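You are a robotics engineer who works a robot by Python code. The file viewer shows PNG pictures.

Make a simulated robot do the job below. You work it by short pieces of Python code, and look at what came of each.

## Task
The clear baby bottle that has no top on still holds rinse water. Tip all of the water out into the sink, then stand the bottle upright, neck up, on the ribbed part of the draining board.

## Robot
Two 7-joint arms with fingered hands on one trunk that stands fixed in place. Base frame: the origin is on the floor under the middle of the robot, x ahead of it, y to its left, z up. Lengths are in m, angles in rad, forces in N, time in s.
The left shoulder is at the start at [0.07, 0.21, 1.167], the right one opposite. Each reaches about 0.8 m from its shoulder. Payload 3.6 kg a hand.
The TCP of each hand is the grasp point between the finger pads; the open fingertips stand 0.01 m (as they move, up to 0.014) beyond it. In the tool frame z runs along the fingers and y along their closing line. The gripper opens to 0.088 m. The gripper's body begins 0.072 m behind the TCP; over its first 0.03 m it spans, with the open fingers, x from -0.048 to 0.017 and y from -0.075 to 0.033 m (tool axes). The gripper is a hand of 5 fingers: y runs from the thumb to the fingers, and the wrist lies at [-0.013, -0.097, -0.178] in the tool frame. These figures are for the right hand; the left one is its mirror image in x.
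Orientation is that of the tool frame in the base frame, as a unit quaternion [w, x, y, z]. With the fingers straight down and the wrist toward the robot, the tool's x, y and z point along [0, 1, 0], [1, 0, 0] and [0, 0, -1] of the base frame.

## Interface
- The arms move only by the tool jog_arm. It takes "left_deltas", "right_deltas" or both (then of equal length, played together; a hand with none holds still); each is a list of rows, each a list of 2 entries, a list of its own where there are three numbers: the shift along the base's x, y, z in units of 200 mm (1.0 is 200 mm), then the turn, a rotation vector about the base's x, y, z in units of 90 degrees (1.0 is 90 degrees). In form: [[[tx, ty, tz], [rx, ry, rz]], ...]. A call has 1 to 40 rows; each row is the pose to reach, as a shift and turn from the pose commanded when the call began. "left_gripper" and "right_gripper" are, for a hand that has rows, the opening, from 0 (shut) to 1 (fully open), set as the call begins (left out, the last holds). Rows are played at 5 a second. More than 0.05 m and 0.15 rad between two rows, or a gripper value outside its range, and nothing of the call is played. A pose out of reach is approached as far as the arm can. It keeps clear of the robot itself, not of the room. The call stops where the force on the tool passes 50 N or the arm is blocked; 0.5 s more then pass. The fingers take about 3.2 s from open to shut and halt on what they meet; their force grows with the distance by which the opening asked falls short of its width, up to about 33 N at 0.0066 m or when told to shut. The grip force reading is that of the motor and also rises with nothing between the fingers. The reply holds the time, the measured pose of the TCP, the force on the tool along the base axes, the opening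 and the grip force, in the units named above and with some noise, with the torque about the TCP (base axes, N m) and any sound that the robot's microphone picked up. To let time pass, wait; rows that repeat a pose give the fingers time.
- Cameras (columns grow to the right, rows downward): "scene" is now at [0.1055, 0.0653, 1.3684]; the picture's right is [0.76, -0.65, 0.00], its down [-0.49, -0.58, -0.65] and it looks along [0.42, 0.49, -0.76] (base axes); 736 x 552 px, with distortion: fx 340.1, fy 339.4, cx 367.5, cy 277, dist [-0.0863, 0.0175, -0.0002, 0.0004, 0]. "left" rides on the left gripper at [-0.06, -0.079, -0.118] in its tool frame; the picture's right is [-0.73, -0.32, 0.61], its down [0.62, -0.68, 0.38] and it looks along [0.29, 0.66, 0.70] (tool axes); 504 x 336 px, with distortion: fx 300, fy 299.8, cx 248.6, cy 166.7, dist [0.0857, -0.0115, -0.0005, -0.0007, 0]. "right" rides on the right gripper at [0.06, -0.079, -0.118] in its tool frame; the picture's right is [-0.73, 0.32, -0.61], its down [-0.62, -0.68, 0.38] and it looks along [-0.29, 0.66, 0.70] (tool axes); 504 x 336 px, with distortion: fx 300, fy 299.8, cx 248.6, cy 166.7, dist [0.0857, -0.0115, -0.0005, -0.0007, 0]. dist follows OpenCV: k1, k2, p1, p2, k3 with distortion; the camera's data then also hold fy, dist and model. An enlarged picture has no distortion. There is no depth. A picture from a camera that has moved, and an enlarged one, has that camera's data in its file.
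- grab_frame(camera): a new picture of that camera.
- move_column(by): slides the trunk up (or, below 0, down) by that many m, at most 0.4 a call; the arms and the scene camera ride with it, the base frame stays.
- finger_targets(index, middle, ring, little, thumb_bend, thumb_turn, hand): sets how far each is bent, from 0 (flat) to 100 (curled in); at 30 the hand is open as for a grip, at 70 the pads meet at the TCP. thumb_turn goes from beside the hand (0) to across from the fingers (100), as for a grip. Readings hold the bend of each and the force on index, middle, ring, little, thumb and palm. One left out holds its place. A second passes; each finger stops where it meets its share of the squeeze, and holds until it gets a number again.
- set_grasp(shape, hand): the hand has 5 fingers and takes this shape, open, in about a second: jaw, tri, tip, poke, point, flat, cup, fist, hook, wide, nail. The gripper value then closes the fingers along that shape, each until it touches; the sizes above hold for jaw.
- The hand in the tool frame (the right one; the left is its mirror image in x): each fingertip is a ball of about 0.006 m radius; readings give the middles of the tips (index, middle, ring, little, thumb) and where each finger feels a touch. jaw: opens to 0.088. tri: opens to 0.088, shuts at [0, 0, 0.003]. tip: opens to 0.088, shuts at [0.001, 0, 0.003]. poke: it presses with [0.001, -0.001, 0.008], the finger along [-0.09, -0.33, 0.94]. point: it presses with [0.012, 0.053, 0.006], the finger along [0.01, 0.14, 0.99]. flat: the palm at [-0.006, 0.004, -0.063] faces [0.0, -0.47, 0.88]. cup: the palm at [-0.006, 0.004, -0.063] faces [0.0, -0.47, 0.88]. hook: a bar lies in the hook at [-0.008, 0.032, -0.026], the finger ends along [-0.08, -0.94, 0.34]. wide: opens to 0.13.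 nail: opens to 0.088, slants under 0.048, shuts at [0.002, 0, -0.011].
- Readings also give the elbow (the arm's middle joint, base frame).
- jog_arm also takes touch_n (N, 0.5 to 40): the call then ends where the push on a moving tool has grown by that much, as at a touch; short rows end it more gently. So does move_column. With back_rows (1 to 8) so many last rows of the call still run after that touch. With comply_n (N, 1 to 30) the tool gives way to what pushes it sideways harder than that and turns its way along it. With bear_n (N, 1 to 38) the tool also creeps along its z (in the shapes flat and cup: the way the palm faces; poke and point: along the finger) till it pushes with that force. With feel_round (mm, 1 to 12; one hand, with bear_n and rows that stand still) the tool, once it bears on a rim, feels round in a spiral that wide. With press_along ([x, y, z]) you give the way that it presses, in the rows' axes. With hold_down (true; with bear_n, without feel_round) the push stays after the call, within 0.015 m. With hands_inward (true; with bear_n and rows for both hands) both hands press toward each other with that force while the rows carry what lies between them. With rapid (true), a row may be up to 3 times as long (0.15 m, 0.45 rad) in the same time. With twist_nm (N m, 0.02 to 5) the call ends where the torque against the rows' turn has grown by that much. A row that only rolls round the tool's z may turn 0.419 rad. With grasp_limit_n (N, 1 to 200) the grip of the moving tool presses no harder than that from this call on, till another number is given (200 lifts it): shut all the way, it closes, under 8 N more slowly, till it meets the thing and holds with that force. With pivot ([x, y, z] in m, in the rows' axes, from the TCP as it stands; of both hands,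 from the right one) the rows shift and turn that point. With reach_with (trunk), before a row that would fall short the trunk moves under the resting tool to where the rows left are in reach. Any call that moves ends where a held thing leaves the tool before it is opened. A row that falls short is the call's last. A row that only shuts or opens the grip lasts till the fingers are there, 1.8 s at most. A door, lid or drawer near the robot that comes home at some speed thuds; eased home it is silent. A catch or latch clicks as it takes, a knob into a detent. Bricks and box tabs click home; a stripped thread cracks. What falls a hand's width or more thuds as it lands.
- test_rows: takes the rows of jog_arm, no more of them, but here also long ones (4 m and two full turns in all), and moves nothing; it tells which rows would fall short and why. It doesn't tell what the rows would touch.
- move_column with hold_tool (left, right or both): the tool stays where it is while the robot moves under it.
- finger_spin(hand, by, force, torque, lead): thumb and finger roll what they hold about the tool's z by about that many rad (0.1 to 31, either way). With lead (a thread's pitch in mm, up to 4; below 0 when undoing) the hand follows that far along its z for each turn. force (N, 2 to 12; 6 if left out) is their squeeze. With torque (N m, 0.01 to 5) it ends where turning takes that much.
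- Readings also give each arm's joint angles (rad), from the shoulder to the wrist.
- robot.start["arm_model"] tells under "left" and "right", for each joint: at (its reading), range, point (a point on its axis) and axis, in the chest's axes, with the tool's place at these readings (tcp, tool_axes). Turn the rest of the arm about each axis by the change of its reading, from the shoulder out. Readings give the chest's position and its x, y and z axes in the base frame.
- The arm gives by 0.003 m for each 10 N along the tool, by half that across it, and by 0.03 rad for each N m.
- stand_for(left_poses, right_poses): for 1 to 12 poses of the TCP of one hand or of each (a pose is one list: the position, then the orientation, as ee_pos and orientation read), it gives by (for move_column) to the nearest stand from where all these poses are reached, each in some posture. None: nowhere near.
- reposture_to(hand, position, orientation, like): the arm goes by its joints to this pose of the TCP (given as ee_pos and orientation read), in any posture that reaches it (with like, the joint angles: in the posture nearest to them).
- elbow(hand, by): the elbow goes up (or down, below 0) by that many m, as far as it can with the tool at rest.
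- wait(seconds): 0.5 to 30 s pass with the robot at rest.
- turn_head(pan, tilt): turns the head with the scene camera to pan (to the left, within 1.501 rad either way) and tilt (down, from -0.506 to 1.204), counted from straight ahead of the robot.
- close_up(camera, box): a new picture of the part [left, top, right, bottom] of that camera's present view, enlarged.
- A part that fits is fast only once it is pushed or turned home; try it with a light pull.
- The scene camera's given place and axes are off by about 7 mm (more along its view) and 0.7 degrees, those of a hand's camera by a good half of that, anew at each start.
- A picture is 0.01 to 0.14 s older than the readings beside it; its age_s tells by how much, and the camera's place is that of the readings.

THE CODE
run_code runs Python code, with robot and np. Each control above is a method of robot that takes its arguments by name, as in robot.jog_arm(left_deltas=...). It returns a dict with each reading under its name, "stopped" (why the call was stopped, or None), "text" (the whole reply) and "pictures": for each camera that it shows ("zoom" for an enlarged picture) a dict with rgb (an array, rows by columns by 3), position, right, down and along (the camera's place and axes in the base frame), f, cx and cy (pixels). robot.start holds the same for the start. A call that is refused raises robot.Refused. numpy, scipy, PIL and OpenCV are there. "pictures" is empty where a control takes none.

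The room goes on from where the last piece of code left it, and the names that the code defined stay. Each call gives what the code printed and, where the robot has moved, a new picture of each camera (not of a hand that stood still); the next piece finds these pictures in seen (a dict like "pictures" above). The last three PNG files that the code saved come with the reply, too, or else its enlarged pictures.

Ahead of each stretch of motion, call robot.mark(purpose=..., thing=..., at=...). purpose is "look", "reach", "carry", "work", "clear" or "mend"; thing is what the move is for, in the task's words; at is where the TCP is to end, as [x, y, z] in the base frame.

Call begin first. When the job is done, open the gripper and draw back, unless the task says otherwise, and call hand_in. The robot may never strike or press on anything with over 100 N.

Request:
begin()

```text
The code runs in /workdir/runs/start0.
t: 0.0
left_ee_pos: [0.3451, 0.4529, 1.1645]
left_orientation: [0.001, 0.707, 0.707, -0.001]
left_contact_force: [-0.1, 0.1, -0.4]
left_moment: [0.01, 0.01, 0.03]
left_width: 0.0878
left_grasp_force: 0.2
left_shape: jaw
left_bend: [30.0, 30.0, 30.0, 30.0, 30.0, 97.0]
left_finger forces: [0.0, 0.1, 0.1, 0.1, 0.0, 0.0]
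left_fingertips: [[-0.0049, 0.049, 0.0027], [0.0085, 0.0496, 0.0024], [0.0239, 0.0498, -0.0003], [0.0364, 0.0482, -0.0158], [0.0, -0.0505, 0.0011]]
left_joint angles: [1.042, 2.061, -0.628, 2.073, 1.899, -1.208, 0.195]
left_elbow: [-0.0311, 0.4892, 1.2521]
right_ee_pos: [0.4083, 0.0431, 1.2543]
right_orientation: [-0.001, 0.707, 0.708, -0.001]
right_contact_force: [-0.5, -0.9, -0.1]
right_moment: [-0.01, -0.04, -0.04]
right_width: 0.0877
right_grasp_force: 0.0
right_shape: jaw
right_bend: [30.0, 30.0, 30.0, 30.0, 30.0, 97.0]
right_finger forces: [0.0, 0.1, 0.0, 0.1, 0.1, 0.0]
right_fingertips: [[0.0054, 0.0488, 0.0016], [-0.0097, 0.0498, 0.0034], [-0.0228, 0.05, 0.0003], [-0.0364, 0.0481, -0.0163], [0.0003, -0.0502, 0.0007]]
right_joint angles: [2.585, 0.237, -1.77, 1.74, -1.232, 1.41, -1.702]
right_elbow: [0.2378, -0.2562, 1.4246]
trunk travel left (down, up): [-0.703, 0.237]
chest position: [0.0016, 0.0034, 1.1669]
chest axes: [[1.0, 0.0004, -0.0013], [-0.0004, 1.0, -0.0016], [0.0013, 0.0016, 1.0]]
head pan, tilt: [0.864, 0.862]
at 0 s; pictures: scene, right, left
```

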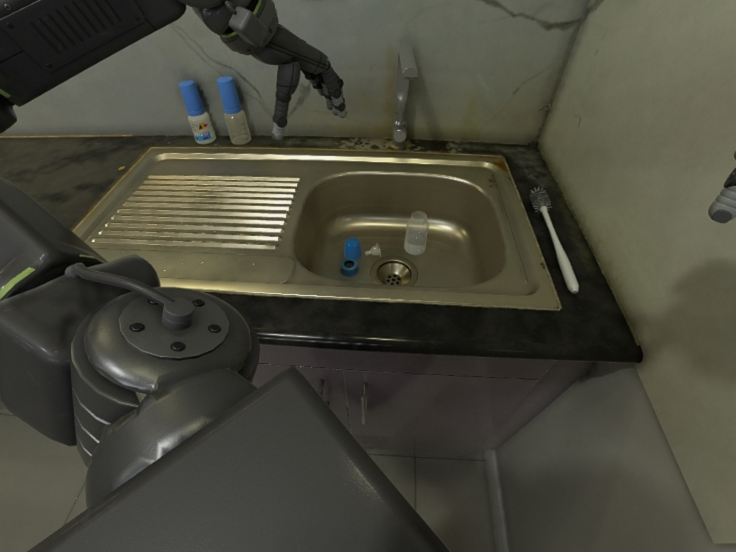

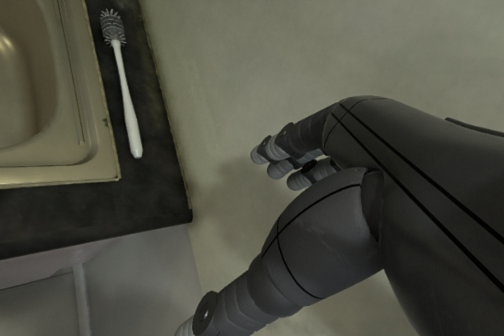

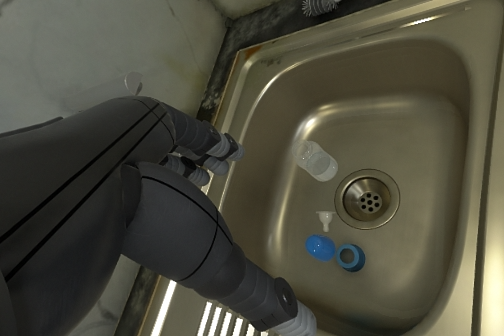

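```python
s=robot.start
print(s.keys())
for k,v in s['pictures'].items():
    print(k,{a:(b if a!='rgb' else b.shape) for a,b in v.items()})
print(s['arm_model'])
z1=robot.close_up(camera='scene',box=[330,190,450,290])
print(z1['text'])
z2=robot.close_up(camera='left',box=[270,120,380,210])
print(z2['text'])
```

```text
dict_keys(['stopped', 'text', 't', 'left_ee_pos', 'left_orientation', 'left_contact_force', 'left_moment', 'left_width', 'left_grasp_force', 'left_shape', 'left_bend', 'left_finger forces', 'left_fingertips', 'left_joint angles', 'left_elbow', 'right_ee_pos', 'right_orientation', 'right_contact_force', 'right_moment', 'right_width', 'right_grasp_force', 'right_shape', 'right_bend', 'right_finger forces', 'right_fingertips', 'right_joint angles', 'right_elbow', 'trunk travel left (down, up)', 'chest position', 'chest axes', 'head pan, tilt', 'pictures', 'arm_model'])
scene {'position': array([0.1055, 0.0653, 1.3684]), 'right': array([ 0.761 , -0.6487,  0.    ]), 'down': array([-0.4933, -0.5787, -0.6494]), 'along': array([ 0.4213,  0.4942, -0.7604]), 'f': 340.1, 'cx': 367.5, 'cy': 277.0, 'fy': 339.4, 'dist': array([-0.0863,  0.0175, -0.0002,  0.0004,  0.    ]), 'model': 'radial', 'age_s': 0.019, 'rgb': (552, 736, 3)}
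right {'position': array([0.3301, 0.103 , 1.3718]), 'right': array([ 0.3237, -0.7263,  0.6064]), 'down': array([-0.6804, -0.624 , -0.3843]), 'along': array([ 0.6575, -0.2883, -0.6961]), 'f': 300.0, 'cx': 248.6, 'cy': 166.7, 'fy': 299.8, 'dist': array([ 0.0857, -0.0115, -0.0005, -0.0007,  0.    ]), 'model': 'radial', 'age_s': 0.019, 'rgb': (336, 504, 3)}
left {'position': array([0.266 , 0.3935, 1.2812]), 'right': array([-0.3238, -0.727 , -0.6055]), 'down': array([-0.683 ,  0.6225, -0.3821]), 'along': array([ 0.6548,  0.2899, -0.6981]), 'f': 300.0, 'cx': 248.6, 'cy': 166.7, 'fy': 299.8, 'dist': array([ 0.0857, -0.0115, -0.0005, -0.0007,  0.    ]), 'model': 'radial', 'age_s': 0.045, 'rgb': (336, 504, 3)}
{'left': {'at': [1.04214, 2.06176, -0.62919, 2.07275, 1.89805, -1.20742, 0.19513], 'range': [[-1.15192, 2.96706], [-0.40143, 2.56563], [-2.56563, 2.56563], [0.03491, 2.51327], [-2.86234, 2.86234], [-1.41372, 1.41372], [-3.00197, 3.00197]], 'point': [[0.0684, 0.1405, 0.0005], [0.0684, 0.2084, 0.0006], [0.0309, 0.2895, 0.0225], [-0.0317, 0.4868, 0.0866], [0.0581, 0.4963, 0.1239], [0.2454, 0.4604, 0.1772], [0.2785, 0.4605, 0.1333]], 'axis': [[0.0, -1.0, -0.0016], [0.5032, -0.0014, 0.8642], [0.4075, -0.8815, -0.2387], [0.3201, 0.3827, -0.8667], [-0.9458, 0.1814, -0.2692], [-0.1542, -0.9808, -0.1191], [-0.6032, -0.002, 0.7976]], 'slides': [False, False, False, False, False, False, False], 'tcp': [0.3426, 0.4482, -0.0005], 'tool_axes': [[-0.0005, 1.0, 0.0021], [1.0, 0.0005, 0.0017], [0.0017, 0.0021, -1.0]]}, 'right': {'at': [2.58483, 0.23719, -1.76889, 1.73957, -1.2322, 1.40988, -1.70222], 'range': [[-1.15192, 2.96706], [-0.40143, 2.56563], [-2.56563, 2.56563], [0.03491, 2.51327], [-2.86234, 2.86234], [-1.41372, 1.41372], [-3.00197, 3.00197]], 'point': [[0.0684, -0.1443, 0.0], [0.0684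, -0.2122, -0.0001], [0.1156, -0.2339, 0.0759], [0.2341, -0.257, 0.2559], [0.2687, -0.1679, 0.2757], [0.308, 0.026, 0.2665], [0.3412, 0.0262, 0.2226]], 'axis': [[0.0, -1.0, -0.0016], [0.8497, 0.0009, -0.5272], [0.5125, -0.2364, 0.8255], [-0.8087, 0.1905, 0.5566], [0.1985, 0.979, -0.0465], [-0.7909, 0.132, -0.5975], [0.6032, 0.0035, -0.7976]], 'slides': [False, False, False, False, False, False, False], 'tcp': [0.4052, 0.0393, 0.0888], 'tool_axes': [[-0.0013, 1.0, 0.0034], [1.0, 0.0013, 0.0017], [0.0017, 0.0034, -1.0]]}}
5.44 times; it has an f, cx and cy of its own
3.69 times; it has an f, cx and cy of its own
at 0 s; pictures: 002_zoom.png, 003_zoom.png
```

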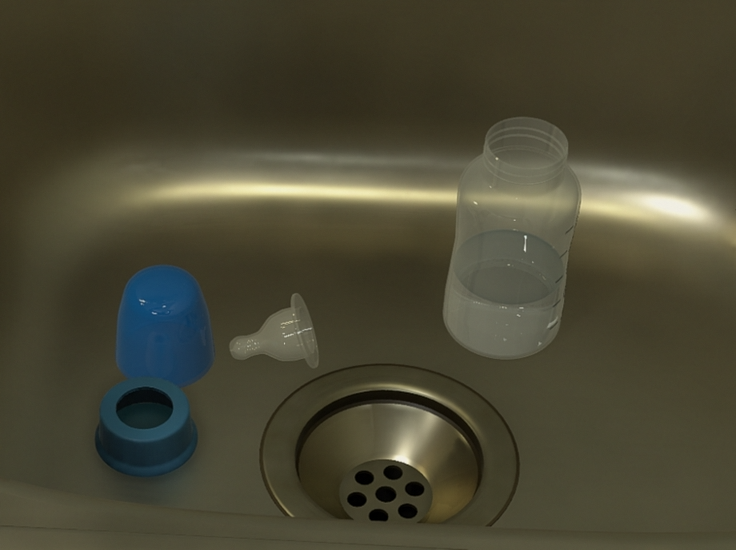

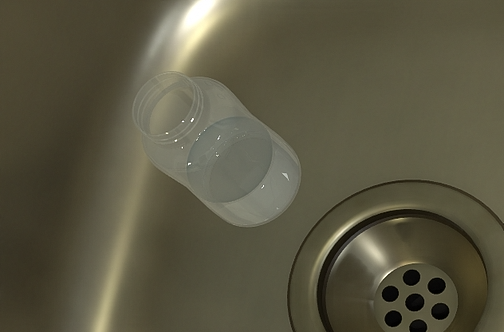

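```python
import cv2
from PIL import Image
from scipy.spatial.transform import Rotation as Rot
np.set_printoptions(precision=4,suppress=True,linewidth=150)
def ray(p,u,v):
    f=p['f'];fy=p.get('fy',f)
    if 'dist' in p and p['dist'] is not None:
        K=np.array([[f,0,p['cx']],[0,fy,p['cy']],[0,0,1.]])
        x,y=cv2.undistortPointsIter(np.array([[[u,v]]],float),K,np.array(p['dist']),None,None,(3,100,1e-9))[0,0]
    else:
        x,y=(u-p['cx'])/f,(v-p['cy'])/fy
    d=np.array(p['right'])*x+np.array(p['down'])*y+np.array(p['along'])
    return np.array(p['position']),d/np.linalg.norm(d)
def proj(p,P):
    P=np.atleast_2d(np.array(P,float))-p['position']
    c=np.stack([P@p['right'],P@p['down'],P@p['along']],1)
    f=p['f'];fy=p.get('fy',f)
    K=np.array([[f,0,p['cx']],[0,fy,p['cy']],[0,0,1.]])
    d=np.array(p['dist']) if p.get('dist') is not None else np.zeros(5)
    return cv2.projectPoints(c,np.zeros(3),np.zeros(3),K,d)[0][:,0]
def tri(*rs):
    A=np.zeros((3,3));b=np.zeros(3)
    for o,d in rs:
        M=np.eye(3)-np.outer(d,d);A+=M;b+=M@o
    X=np.linalg.solve(A,b)
    return X,[float(np.linalg.norm(np.cross(X-o,d))) for o,d in rs]
def onz(p,u,v,z):
    o,d=ray(p,u,v);return o+d*(z-o[2])/d[2]
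S0=s['pictures']['scene'];L0=s['pictures']['left'];R0=s['pictures']['right']
Z1=z1['pictures']['zoom'];Z2=z2['pictures']['zoom']
print({k:v for k,v in Z1.items() if k!='rgb'})
print({k:v for k,v in Z2.items() if k!='rgb'})
print('mouth',tri(ray(Z1,526,143),ray(Z2,165,103)))
print('water',tri(ray(Z1,507,267),ray(Z2,229,160)))
print('drain',tri(ray(Z1,385,494),ray(Z2,414,302)))
print('ring',tri(ray(Z1,145,408),ray(L0,347,256)))
for nm,p in (('S0',S0),('L0',L0),('R0',R0)):
    im=Image.fromarray(p['rgb']);im=im.resize((im.width*2,im.height*2),Image.LANCZOS)
    a=np.array(im).astype(float)/255
    Image.fromarray((a**0.7*255).astype('uint8')).save(nm+'.png')
```

```text
{'position': array([0.1055, 0.0653, 1.3684]), 'right': array([ 0.761 , -0.6487,  0.    ]), 'down': array([-0.4933, -0.5787, -0.6494]), 'along': array([ 0.4213,  0.4942, -0.7604]), 'f': 1849.8, 'cx': 243.9, 'cy': 479.1, 'age_s': 0.019}
{'position': array([0.266 , 0.3935, 1.2812]), 'right': array([-0.3238, -0.727 , -0.6055]), 'down': array([-0.683 ,  0.6225, -0.3821]), 'along': array([ 0.6548,  0.2899, -0.6981]), 'f': 1107.6, 'cx': -26.5, 'cy': 172.2, 'age_s': 0.045}
mouth (array([0.6062, 0.4614, 0.8614]), [0.004329374263705373, 0.004329374263705336])
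water (array([0.6081, 0.4625, 0.7876]), [0.004949621436204914, 0.0049496214362048435])
drain (array([0.514 , 0.437 , 0.7209]), [0.005780157197103555, 0.005780157197103424])
ring (array([0.4401, 0.5174, 0.7637]), [0.005848471625932307, 0.005848471625932277])
at 0 s; pictures: S0.png, L0.png, R0.png
```

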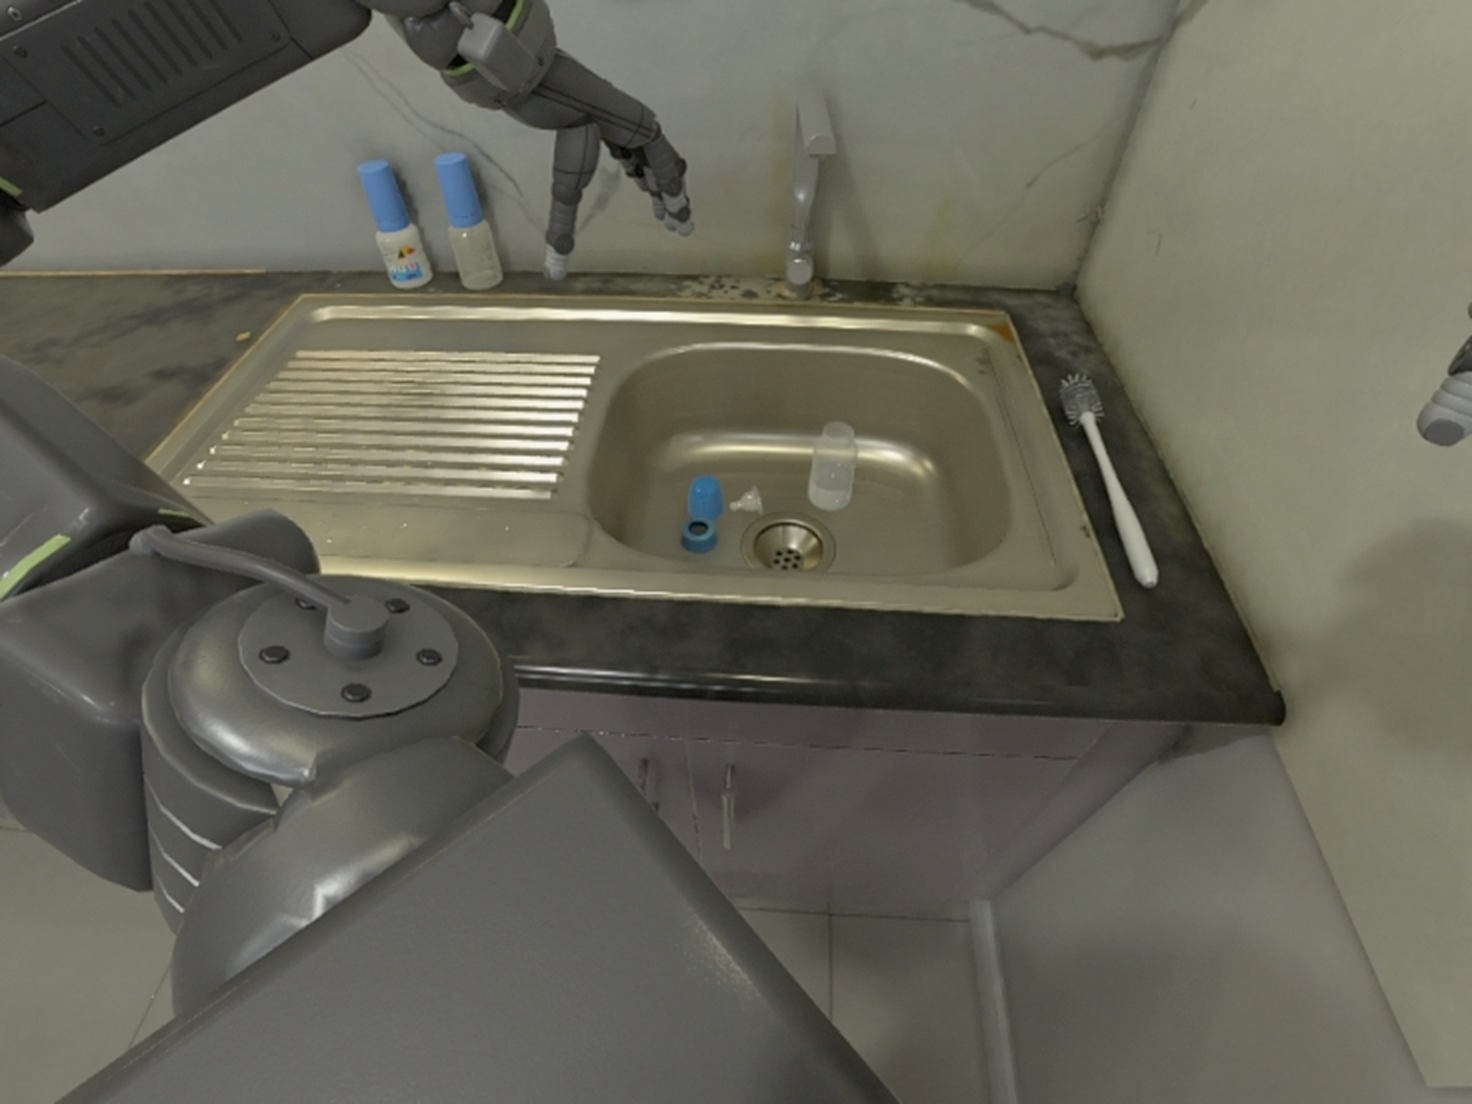

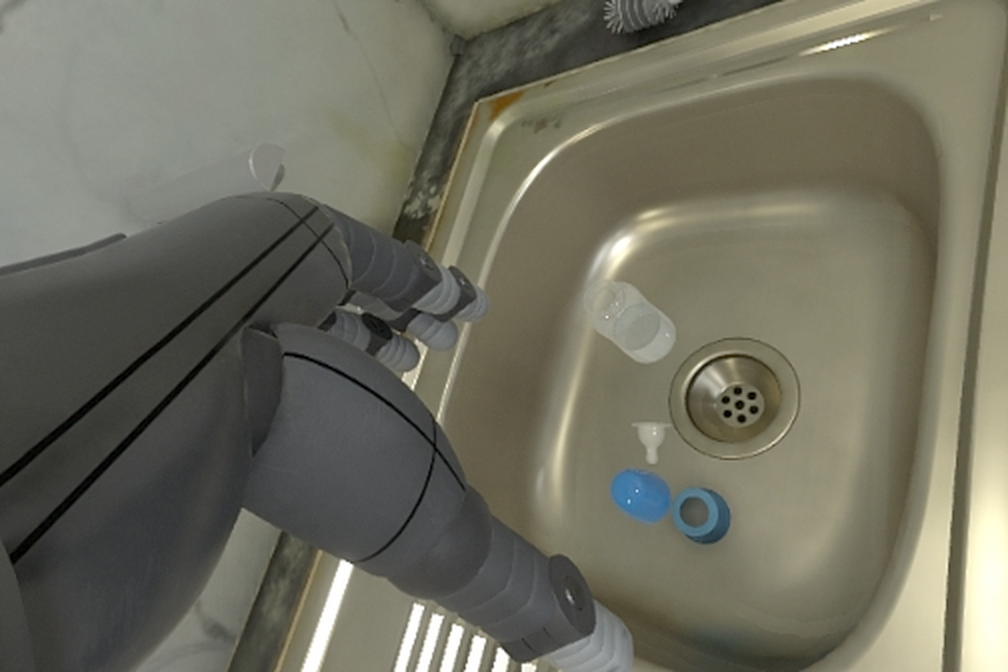

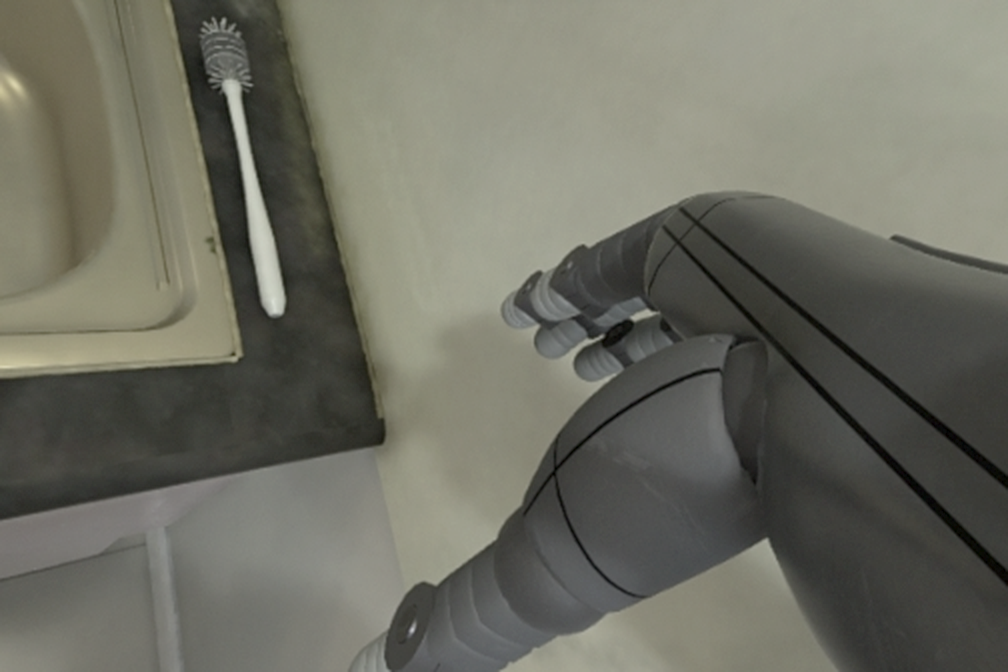

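```python
def cu(cam,box,name=None,g=0.7):
    z=robot.close_up(camera=cam,box=box)['pictures']['zoom']
    if name:
        a=z['rgb'].astype(float)/255
        Image.fromarray((a**g*255).astype('uint8')).save(name+'.png')
    return z
Z3=cu('scene',[70,130,320,317],'Z3')
Z4=cu('scene',[330,30,490,150],'Z4')
Z5=cu('left',[60,0,300,160],'Z5')
```

```text
at 0 s; pictures: Z3.png, Z4.png, Z5.png
```

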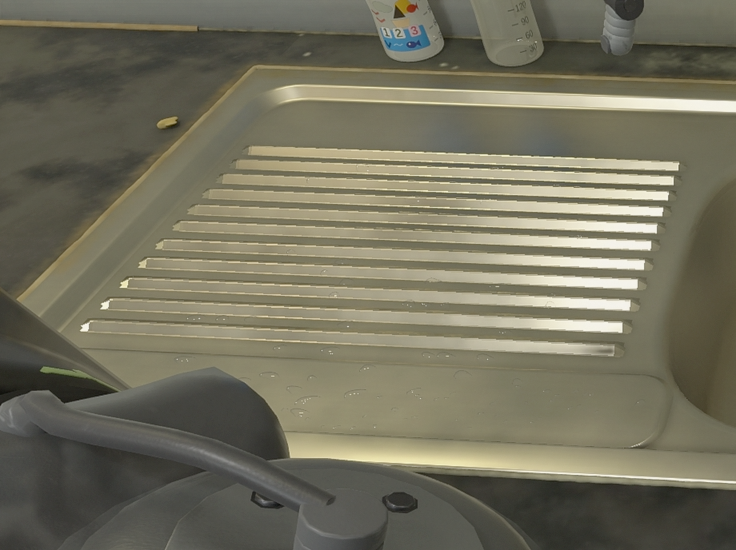

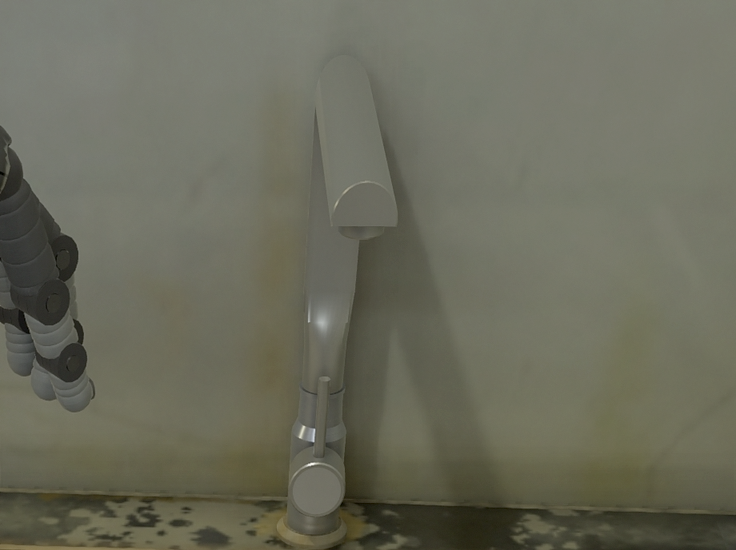

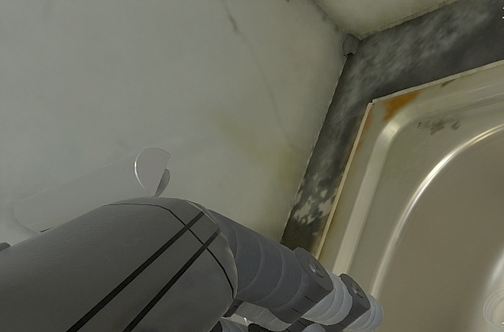

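```python
print('spout',tri(ray(Z4,364,207),ray(Z5,150,170)))
print('sink back right corner',tri(ray(S0,1006/2,311/2),ray(Z5,372,100)))
print('sink front right corner',tri(ray(S0,1123/2,618/2),ray(R0,241/2,360/2)))
print('brush end',tri(ray(S0,1150/2,585/2),ray(R0,276/2,316/2)))
print('counter corner',tri(ray(S0,1283/2,712/2),ray(R0,384/2,432/2)))
print('wall corner',tri(ray(S0,1072/2,290/2),ray(L0,458/2,46/2)))
for z in (0.9,):
    for nm,uv in dict(BL=(303,295),BR=(1006,311),FR=(1123,618),Fmid=(500,590),edgeL=(520,675),edgeR=(1280,712),wallc=(1076,292),wallL=(0,274),
        rib1=(297,352),rib2=(600,357),rib3=(553,497),rib4=(185,485),
        bL=(590,460),bL2=(610,395),bB=(780,344),bBR=(970,380),bR=(1005,460),bFR=(985,560),bF=(800,572),bFL=(620,545),tap=(797,290),bot1=(410,280),bot2=(482,282)).items():
        print(nm,onz(S0,uv[0]/2,uv[1]/2,z))
```

```text
spout (array([0.6076, 0.5331, 1.1522]), [0.0003124744025563312, 0.0003124744025560362])
sink back right corner (array([0.8854, 0.4423, 0.9239]), [0.001556293912979918, 0.001556293912980029])
sink front right corner (array([0.5677, 0.0979, 0.9041]), [0.00016182163736794603, 0.0001618216373679325])
brush end (array([0.6169, 0.0997, 0.9071]), [0.0002987652975704778, 0.00029876529757054106])
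counter corner (array([ 0.5991, -0.0389,  0.889 ]), [0.0012534062382763553, 0.0012534062382763512])
wall corner (array([1.031 , 0.427 , 0.9118]), [0.0010725603085442936, 0.0010725603085444])
BL [0.21   1.1482 0.9   ]
BR [0.9241 0.4614 0.9   ]
FR [0.5719 0.098  0.9   ]
Fmid [0.1815 0.4716 0.9   ]
edgeL [0.153  0.3841 0.9   ]
edgeR [ 0.5865 -0.036   0.9   ]
wallc [1.0519 0.4288 0.9   ]
wallL [-0.1599  1.6107  0.9   ]
rib1 [0.158  0.9963 0.9   ]
rib2 [0.4452 0.718  0.9   ]
rib3 [0.2768 0.542  0.9   ]
rib4 [-0.0147  0.8193  0.9   ]
bL [0.334  0.5644 0.9   ]
bL2 [0.4116 0.6447 0.9   ]
bB [0.6311 0.5956 0.9   ]
bBR [0.7524 0.3958 0.9   ]
bR [0.6635 0.2852 0.9   ]
bFR [0.5333 0.2168 0.9   ]
bF [0.3952 0.3164 0.9   ]
bFL [0.2917 0.4465 0.9   ]
tap [0.7425 0.6804 0.9   ]
bot1 [0.3458 1.0767 0.9   ]
bot2 [0.4221 0.9955 0.9   ]
at 0 s; pictures: none, as the robot has not moved
```

```python
Z6=cu('scene',[356,188,478,280])
Z7=cu('left',[274,133,358,189])
def crop(p,box,sc,name,g=0.7,pts=None):
    im=Image.fromarray(p['rgb']).crop(box);im=im.resize((im.width*sc,im.height*sc),Image.BICUBIC)
    a=np.array(im).astype(float);a=(a-a.min())/(np.percentile(a,99.5)-a.min());a=(np.clip(a,0,1)**g*255).astype('uint8').copy()
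    if pts is not None:
        for u,v in pts: cv2.circle(a,(int(round((u-box[0]+.5)*sc)),int(round((v-box[1]+.5)*sc))),1,(255,0,0),-1)
    Image.fromarray(a).save(name+'.png')
crop(Z6,(260,120,480,440),3,'c6')
crop(Z7,(80,10,420,330),3,'c7')
Z8=cu('scene',[150,0,370,165],'Z8',0.55)
```

```text
at 0 s; pictures: c6.png, c7.png, Z8.png
```

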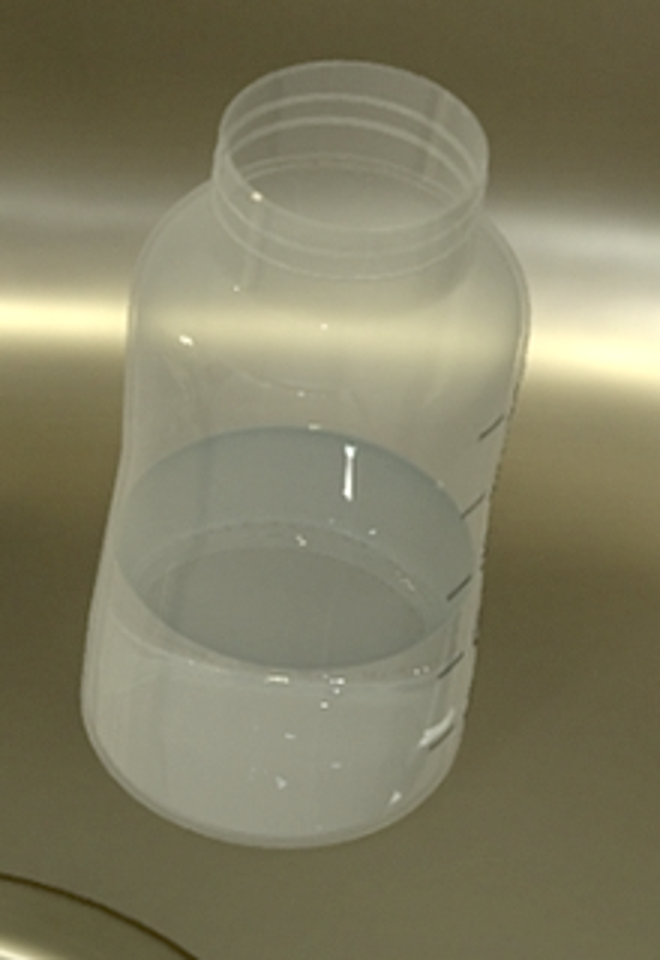

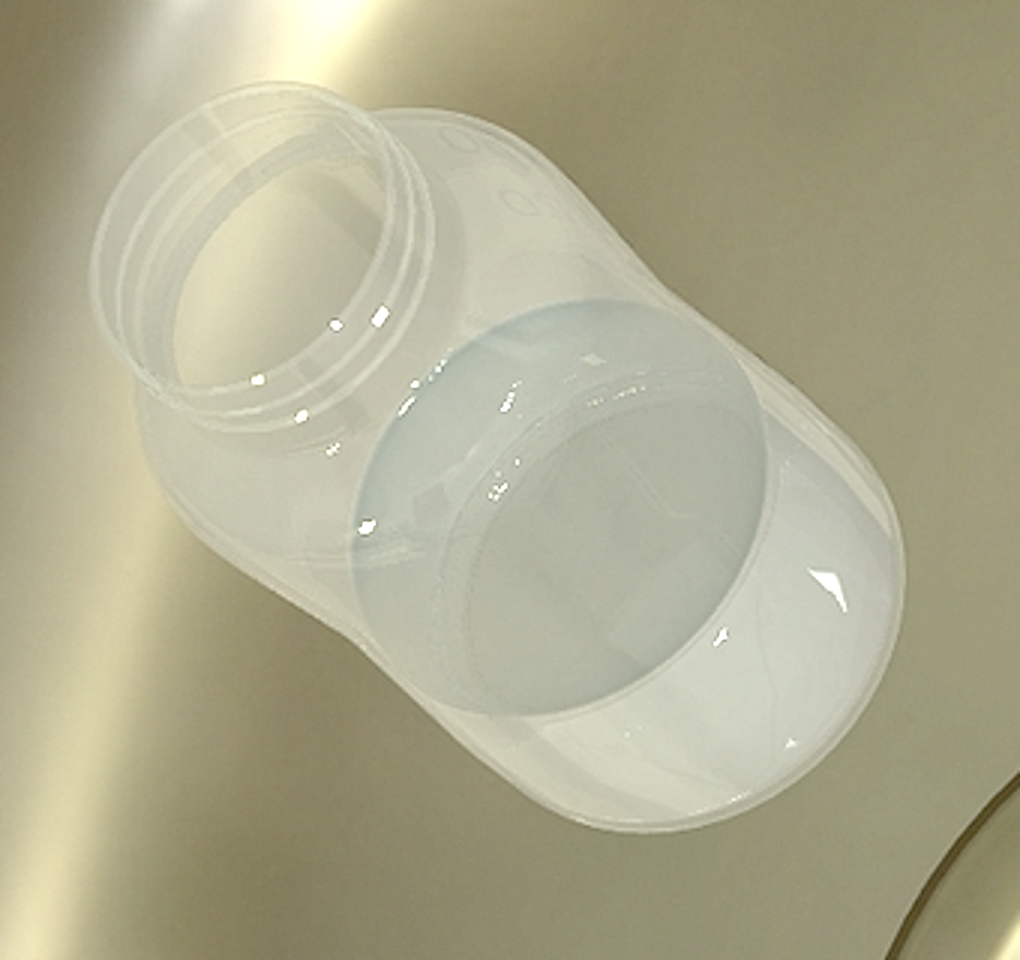

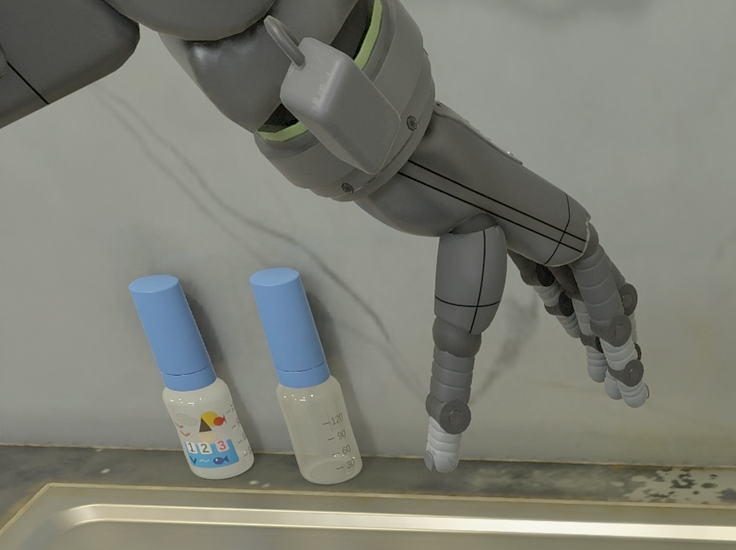

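```python
from scipy.optimize import least_squares
def q2R(q): return Rot.from_quat([q[1],q[2],q[3],q[0]]).as_matrix()
def R2q(R):
    q=Rot.from_matrix(R).as_quat();return [float(q[3]),float(q[0]),float(q[1]),float(q[2])]
def corr(p,c):
    # c: shift (camera axes) and turn (camera axes)
    C=np.stack([p['right'],p['down'],p['along']],1)
    C2=C@Rot.from_rotvec(c[3:]).as_matrix()
    q=dict(p);q['position']=p['position']+C@c[:3];q['right'],q['down'],q['along']=C2.T
    return q
RL=q2R(s['left_orientation']);PL=np.array(s['left_ee_pos'])
tips=PL+np.array(s['left_fingertips'])@RL.T
print(proj(Z8,tips));print(proj(L0,tips)*2)
RR=q2R(s['right_orientation']);PR=np.array(s['right_ee_pos'])
tipsR=PR+np.array(s['right_fingertips'])@RR.T
print(proj(S0,tipsR)*2,proj(R0,tipsR)*2)
Z9=cu('scene',[470,130,660,272],'Z9',0.55)
Z10=cu('left',[140,250,268,336],'Z10',0.8)
Z11=cu('scene',[520,170,736,372],'Z11',0.55)
```

```text
[[649.0418 393.8574]
 [632.689  383.5303]
 [613.2812 367.2368]
 [592.4476 325.9495]
 [460.1503 452.4152]]
[[468.3143 307.3302]
 [436.5241 333.0078]
 [396.4907 359.7335]
 [331.7184 370.9723]
 [595.2823 657.8591]]
[[1488.658   314.76  ]
 [1533.289   335.7634]
 [1586.6953  343.4996]
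 [1696.5413  315.7997]
 [1440.5798  426.2336]] [[524.6497 311.625 ]
 [556.2455 342.3389]
 [592.013  363.8301]
 [661.4543 376.5896]
 [396.8087 665.1498]]
at 0 s; pictures: Z9.png, Z10.png, Z11.png
```

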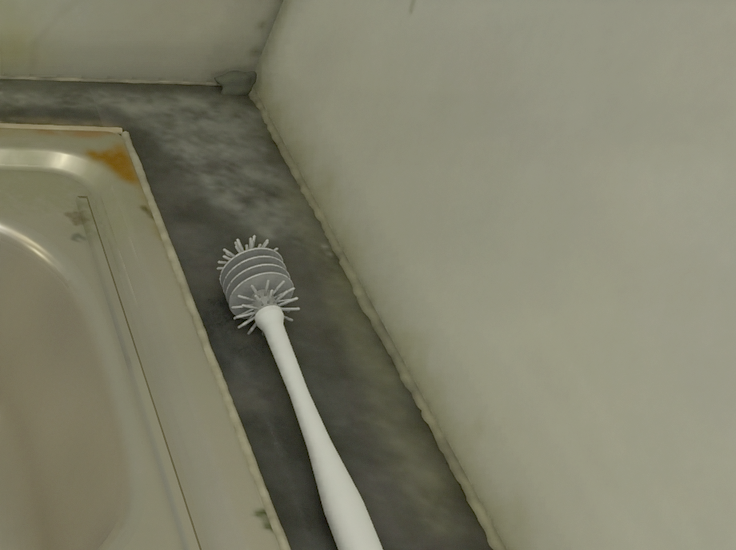

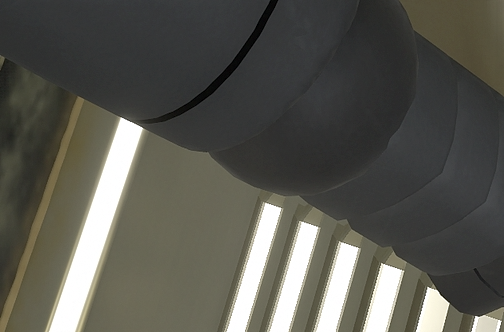

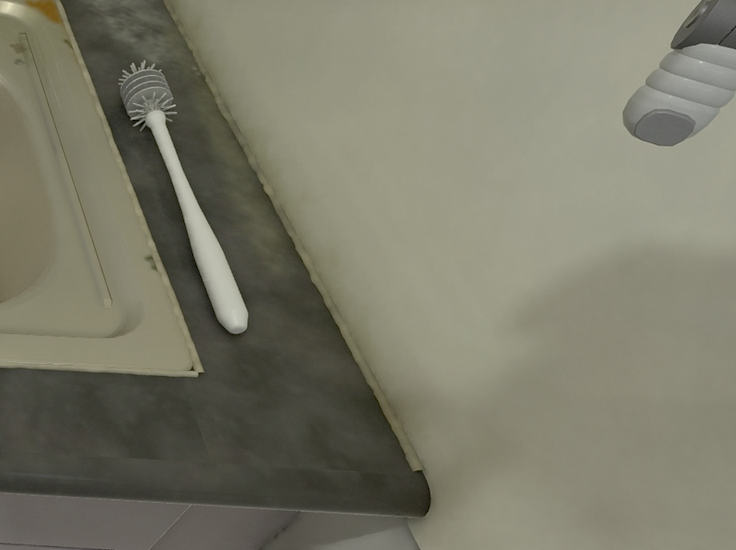

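```python
obs={ # name: [(cam, pic, u, v, sigma_px)]
'mouth':[('S',Z6,377.5,168.2,1),('L',Z7,160.5,88.8,1)],
'water':[('S',Z6,357.2,302.5,1),('L',Z7,266.2,178.5,1)],
'drain':[('S',Z1,385,494,1),('L',Z2,414,302,1)],
'ring':[('S',Z1,145,408,1),('L',L0,346.7,256,.7)],
'spout':[('S',Z4,364,205,3),('L',Z5,152,171,2)],
'BR':[('S',Z9,122,129,2),('L',Z5,372,100,1.5)],
'FR':[('S',Z11,199,375,2),('R',R0,120,180,.8)],
'brush':[('S',Z11,238,328,2),('R',R0,137.7,156.5,.8)],
'rib0':[('S',Z3,679,166,1.5),('L',Z10,273,205,2)],
'rib1':[('S',Z3,674,181,1.5),('L',Z10,310,224,2)],
'rib2':[('S',Z3,668.5,196,1.5),('L',Z10,350,244,2)],
'rib3':[('S',Z3,663,212,1.5),('L',Z10,393,266,2)],
}
known=[('S',Z8,636,396,4,tips[0]),('S',Z8,443,461,5,tips[4]),('S',Z11,660,122,8,tipsR[4])]
def BA(obs,known,extra=None):
    names=list(obs)
    X0=np.array([tri(*[ray(o[1],o[2],o[3]) for o in obs[n]])[0] for n in names])
    sig={'S':np.array([.004,.004,.007,.008,.008,.008]),'L':np.array([.0023,.0023,.004,.005,.005,.005]),'R':np.array([.0023,.0023,.004,.005,.005,.005])}
    def f(x):
        c={k:x[6*i:6*i+6] for i,k in enumerate('SLR')};X=dict(zip(names,x[18:].reshape(-1,3)))
        r=[c[k]/sig[k] for k in 'SLR']
        for n in names:
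            for k,p,u,v,sg in obs[n]: r.append((proj(corr(p,c[k]),X[n])[0]-[u,v])/np.hypot(sg,p['f']*0.0007))
        for k,p,u,v,sg,P in known: r.append((proj(corr(p,c[k]),P)[0]-[u,v])/sg)
        r.append((X['mouth']-X['water'])[:2]/0.001)
        r.append([(X['BR'][2]-X['FR'][2])/0.001,(X['rib0'][2]-X['rib3'][2])/0.0005,(X['rib1'][2]-X['rib3'][2])/0.0005,(X['rib2'][2]-X['rib3'][2])/0.0005,(X['rib0'][2]-X['FR'][2]+0.004)/0.004])
        return np.concatenate(r)
    o=least_squares(f,np.r_[np.zeros(18),X0.ravel()],x_scale=0.01)
    x=o.x;sd=np.sqrt(np.diag(np.linalg.inv(o.jac.T@o.jac)))
    print('cost',o.cost)
    c={k:x[6*i:6*i+6] for i,k in enumerate('SLR')};X=dict(zip(names,x[18:].reshape(-1,3)))
    for i,n in enumerate(names): print(n,X[n],sd[18+3*i:21+3*i])
    print(c)
    return c,X
cc,X=BA(obs,known)
Sc=corr(S0,cc['S']);zc=X['FR'][2]
A=onz(corr(Z3,cc['S']),252,66,zc);B=X['BR']
U=(B-A)/np.linalg.norm(B-A);U[2]=0;W=np.array([-U[1],U[0],0]);print(U,np.degrees(np.arctan2(U[1],U[0])),(X['BR']-X['FR'])@U)
M=np.array([U,W,[0,0,1]])
for n in X: print(n,M@X[n])
for nm,uv in dict(BL=(303,295),Fmid=(500,590),edgeL=(520,675),edgeR=(1280,712),wallc=(1076,292),wallL=(0,274),
        rib1=(297,352),rib2=(600,357),rib3=(553,497),rib4=(185,485),
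        bL=(590,460),bL2=(610,395),bB=(780,344),bBR=(970,380),bR=(1005,460),bFR=(985,560),bF=(800,572),bFL=(620,545),tap=(797,290),bot1=(410,280),bot2=(482,282)).items():
        print(nm,M@onz(Sc,uv[0]/2,uv[1]/2,zc-0.004))
```

```text
cost 5.522629785467595
mouth [0.6175 0.4657 0.8524] [0.0054 0.0039 0.0061]
water [0.6173 0.4655 0.7796] [0.0055 0.004  0.0071]
drain [0.5179 0.4384 0.7181] [0.0047 0.0039 0.008 ]
ring [0.4434 0.519  0.7628] [0.004  0.0048 0.0074]
spout [0.6314 0.5453 1.1445] [0.0066 0.005  0.0034]
BR [0.9165 0.449  0.9064] [0.0099 0.0043 0.0063]
FR [0.567  0.0967 0.9061] [0.0053 0.0019 0.0063]
brush [0.6148 0.0992 0.9151] [0.0082 0.002  0.0089]
rib0 [0.4531 0.7172 0.8985] [0.0043 0.0072 0.0061]
rib1 [0.4373 0.7012 0.8985] [0.004  0.007  0.0061]
rib2 [0.4215 0.6852 0.8985] [0.0038 0.0067 0.0061]
rib3 [0.4055 0.6689 0.8985] [0.0036 0.0065 0.0061]
{'S': array([ 0.0021, -0.0024,  0.0045,  0.0021,  0.0056,  0.0067]), 'L': array([-0.0008,  0.0004, -0.0033, -0.0049, -0.0016,  0.0007]), 'R': array([ 0.0008,  0.0004,  0.0009, -0.001 ,  0.0022, -0.0001])}
[ 0.7102 -0.704   0.    ] -44.7489552120003 0.0001787970185420323
mouth [0.1107 0.7654 0.8524]
water [0.1107 0.7652 0.7796]
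drain [0.0592 0.676  0.7181]
ring [-0.0505  0.6807  0.7628]
spout [0.0646 0.8318 1.1445]
BR [0.3348 0.964  0.9064]
FR [0.3346 0.4678 0.9061]
brush [0.3668 0.5032 0.9151]
rib0 [-0.1831  0.8283  0.8985]
rib1 [-0.1831  0.8059  0.8985]
rib2 [-0.183   0.7834  0.8985]
rib3 [-0.1829  0.7606  0.8985]
BL [-0.6472  0.9713  0.9021]
Fmid [-0.1969  0.4681  0.9021]
edgeL [-0.1566  0.3861  0.9021]
edgeR [0.4426 0.3875 0.9021]
wallc [0.4528 1.0428 0.9021]
wallL [-1.2331  1.0448  0.9021]
rib1 [-0.5784  0.8264  0.9021]
rib2 [-0.1804  0.8273  0.9021]
rib3 [-0.178   0.5845  0.9021]
rib4 [-0.5779  0.5799  0.9021]
bL [-0.1529  0.6402  0.9021]
bL2 [-0.1534  0.7515  0.9021]
bB [0.037  0.8692 0.9021]
bBR [0.262  0.8107 0.9021]
bR [0.2752 0.6699 0.9021]
bFR [0.2298 0.5307 0.9021]
bF [0.0627 0.5058 0.9021]
bFL [-0.1012  0.5268  0.9021]
tap [0.0575 1.0075 0.9021]
bot1 [-0.5008  1.0148  0.9021]
bot2 [-0.3898  1.0098  0.9021]
at 0 s; pictures: none, as the robot has not moved
```

```python
Z6c=corr(Z6,cc['S']);Z7c=corr(Z7,cc['L'])
B0=X['mouth'].copy()
def sil(p,box,sc,pts,B):
    for u,v in pts:
        o,d=ray(p,u/sc+box[0]-.5,v/sc+box[1]-.5)
        t=((B-o)[:2]@d[:2])/(d[:2]@d[:2]);P=o+t*d
        print((u,v),'r %.4f dz %.4f'%(np.linalg.norm((P-B)[:2]),P[2]-B[2]))
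sil(Z6c,(260,120),3,[(217,146),(490,160),(130,290),(530,320),(124,400),(515,410),(118,470),(494,500),(105,540),(484,580),(90,630),(476,650),(81,700),(466,720)],B0)
sil(Z7c,(80,10),3,[(540,160),(600,230),(660,290),(760,365),(850,440),(200,540),(280,595),(350,640),(440,725),(520,790)],B0)
prof=np.array([(0,.0182),(-.006,.0188),(-.011,.0188),(-.017,.0182),(-.021,.021),(-.026,.025),(-.033,.0275),(-.042,.0275),(-.052,.0268),(-.065,.026),(-.078,.0268),(-.09,.0277),(-.103,.0277),(-.109,.025)])
def bpts(B,prof,R=np.eye(3),n=60):
    a=np.linspace(0,2*np.pi,n,endpoint=False)
    return np.concatenate([np.stack([r*np.cos(a),r*np.sin(a),0*a+dz],1) for dz,r in prof])@R.T+B
crop(Z6,(260,120,480,440),3,'c6',pts=proj(Z6c,bpts(B0,prof)))
crop(Z7,(80,10,420,330),3,'c7',pts=proj(Z7c,bpts(B0,prof)))
# floor height from drain flange
Z1c=corr(Z1,cc['S'])
for z in (0.735,0.74,0.745):
    P=np.array([onz(Z1c,u,v,z) for u,v in [(261,455),(520,468),(390,364),(300,388),(480,395)]])
    print(z,np.linalg.norm(P[:,:2]-X['drain'][:2],axis=1))
print('cap',M@onz(Z1c,165,355,0.742),'teat',M@onz(Z1c,290,335,0.755))
```

```text
(217, 146) r 0.0179 dz -0.0024
(490, 160) r 0.0182 dz 0.0008
(130, 290) r 0.0273 dz -0.0284
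(530, 320) r 0.0271 dz -0.0249
(124, 400) r 0.0264 dz -0.0483
(515, 410) r 0.0273 dz -0.0411
(118, 470) r 0.0261 dz -0.0614
(494, 500) r 0.0266 dz -0.0580
(105, 540) r 0.0268 dz -0.0749
(484, 580) r 0.0272 dz -0.0731
(90, 630) r 0.0275 dz -0.0927
(476, 650) r 0.0279 dz -0.0867
(81, 700) r 0.0276 dz -0.1069
(466, 720) r 0.0283 dz -0.1006
(540, 160) r 0.0264 dz -0.0256
(600, 230) r 0.0255 dz -0.0416
(660, 290) r 0.0253 dz -0.0569
(760, 365) r 0.0270 dz -0.0801
(850, 440) r 0.0280 dz -0.1032
(200, 540) r 0.0275 dz -0.0256
(280, 595) r 0.0269 dz -0.0427
(350, 640) r 0.0260 dz -0.0579
(440, 725) r 0.0274 dz -0.0814
(520, 790) r 0.0276 dz -0.1021
0.735 [0.0579 0.0598 0.0665 0.0637 0.0647]
0.74 [0.0575 0.0589 0.0616 0.0602 0.0608]
0.745 [0.0574 0.0583 0.0567 0.0568 0.0571]
cap [-0.0472  0.7345  0.742 ] teat [0.0114 0.7387 0.755 ]
at 0 s; pictures: c6.png, c7.png
```

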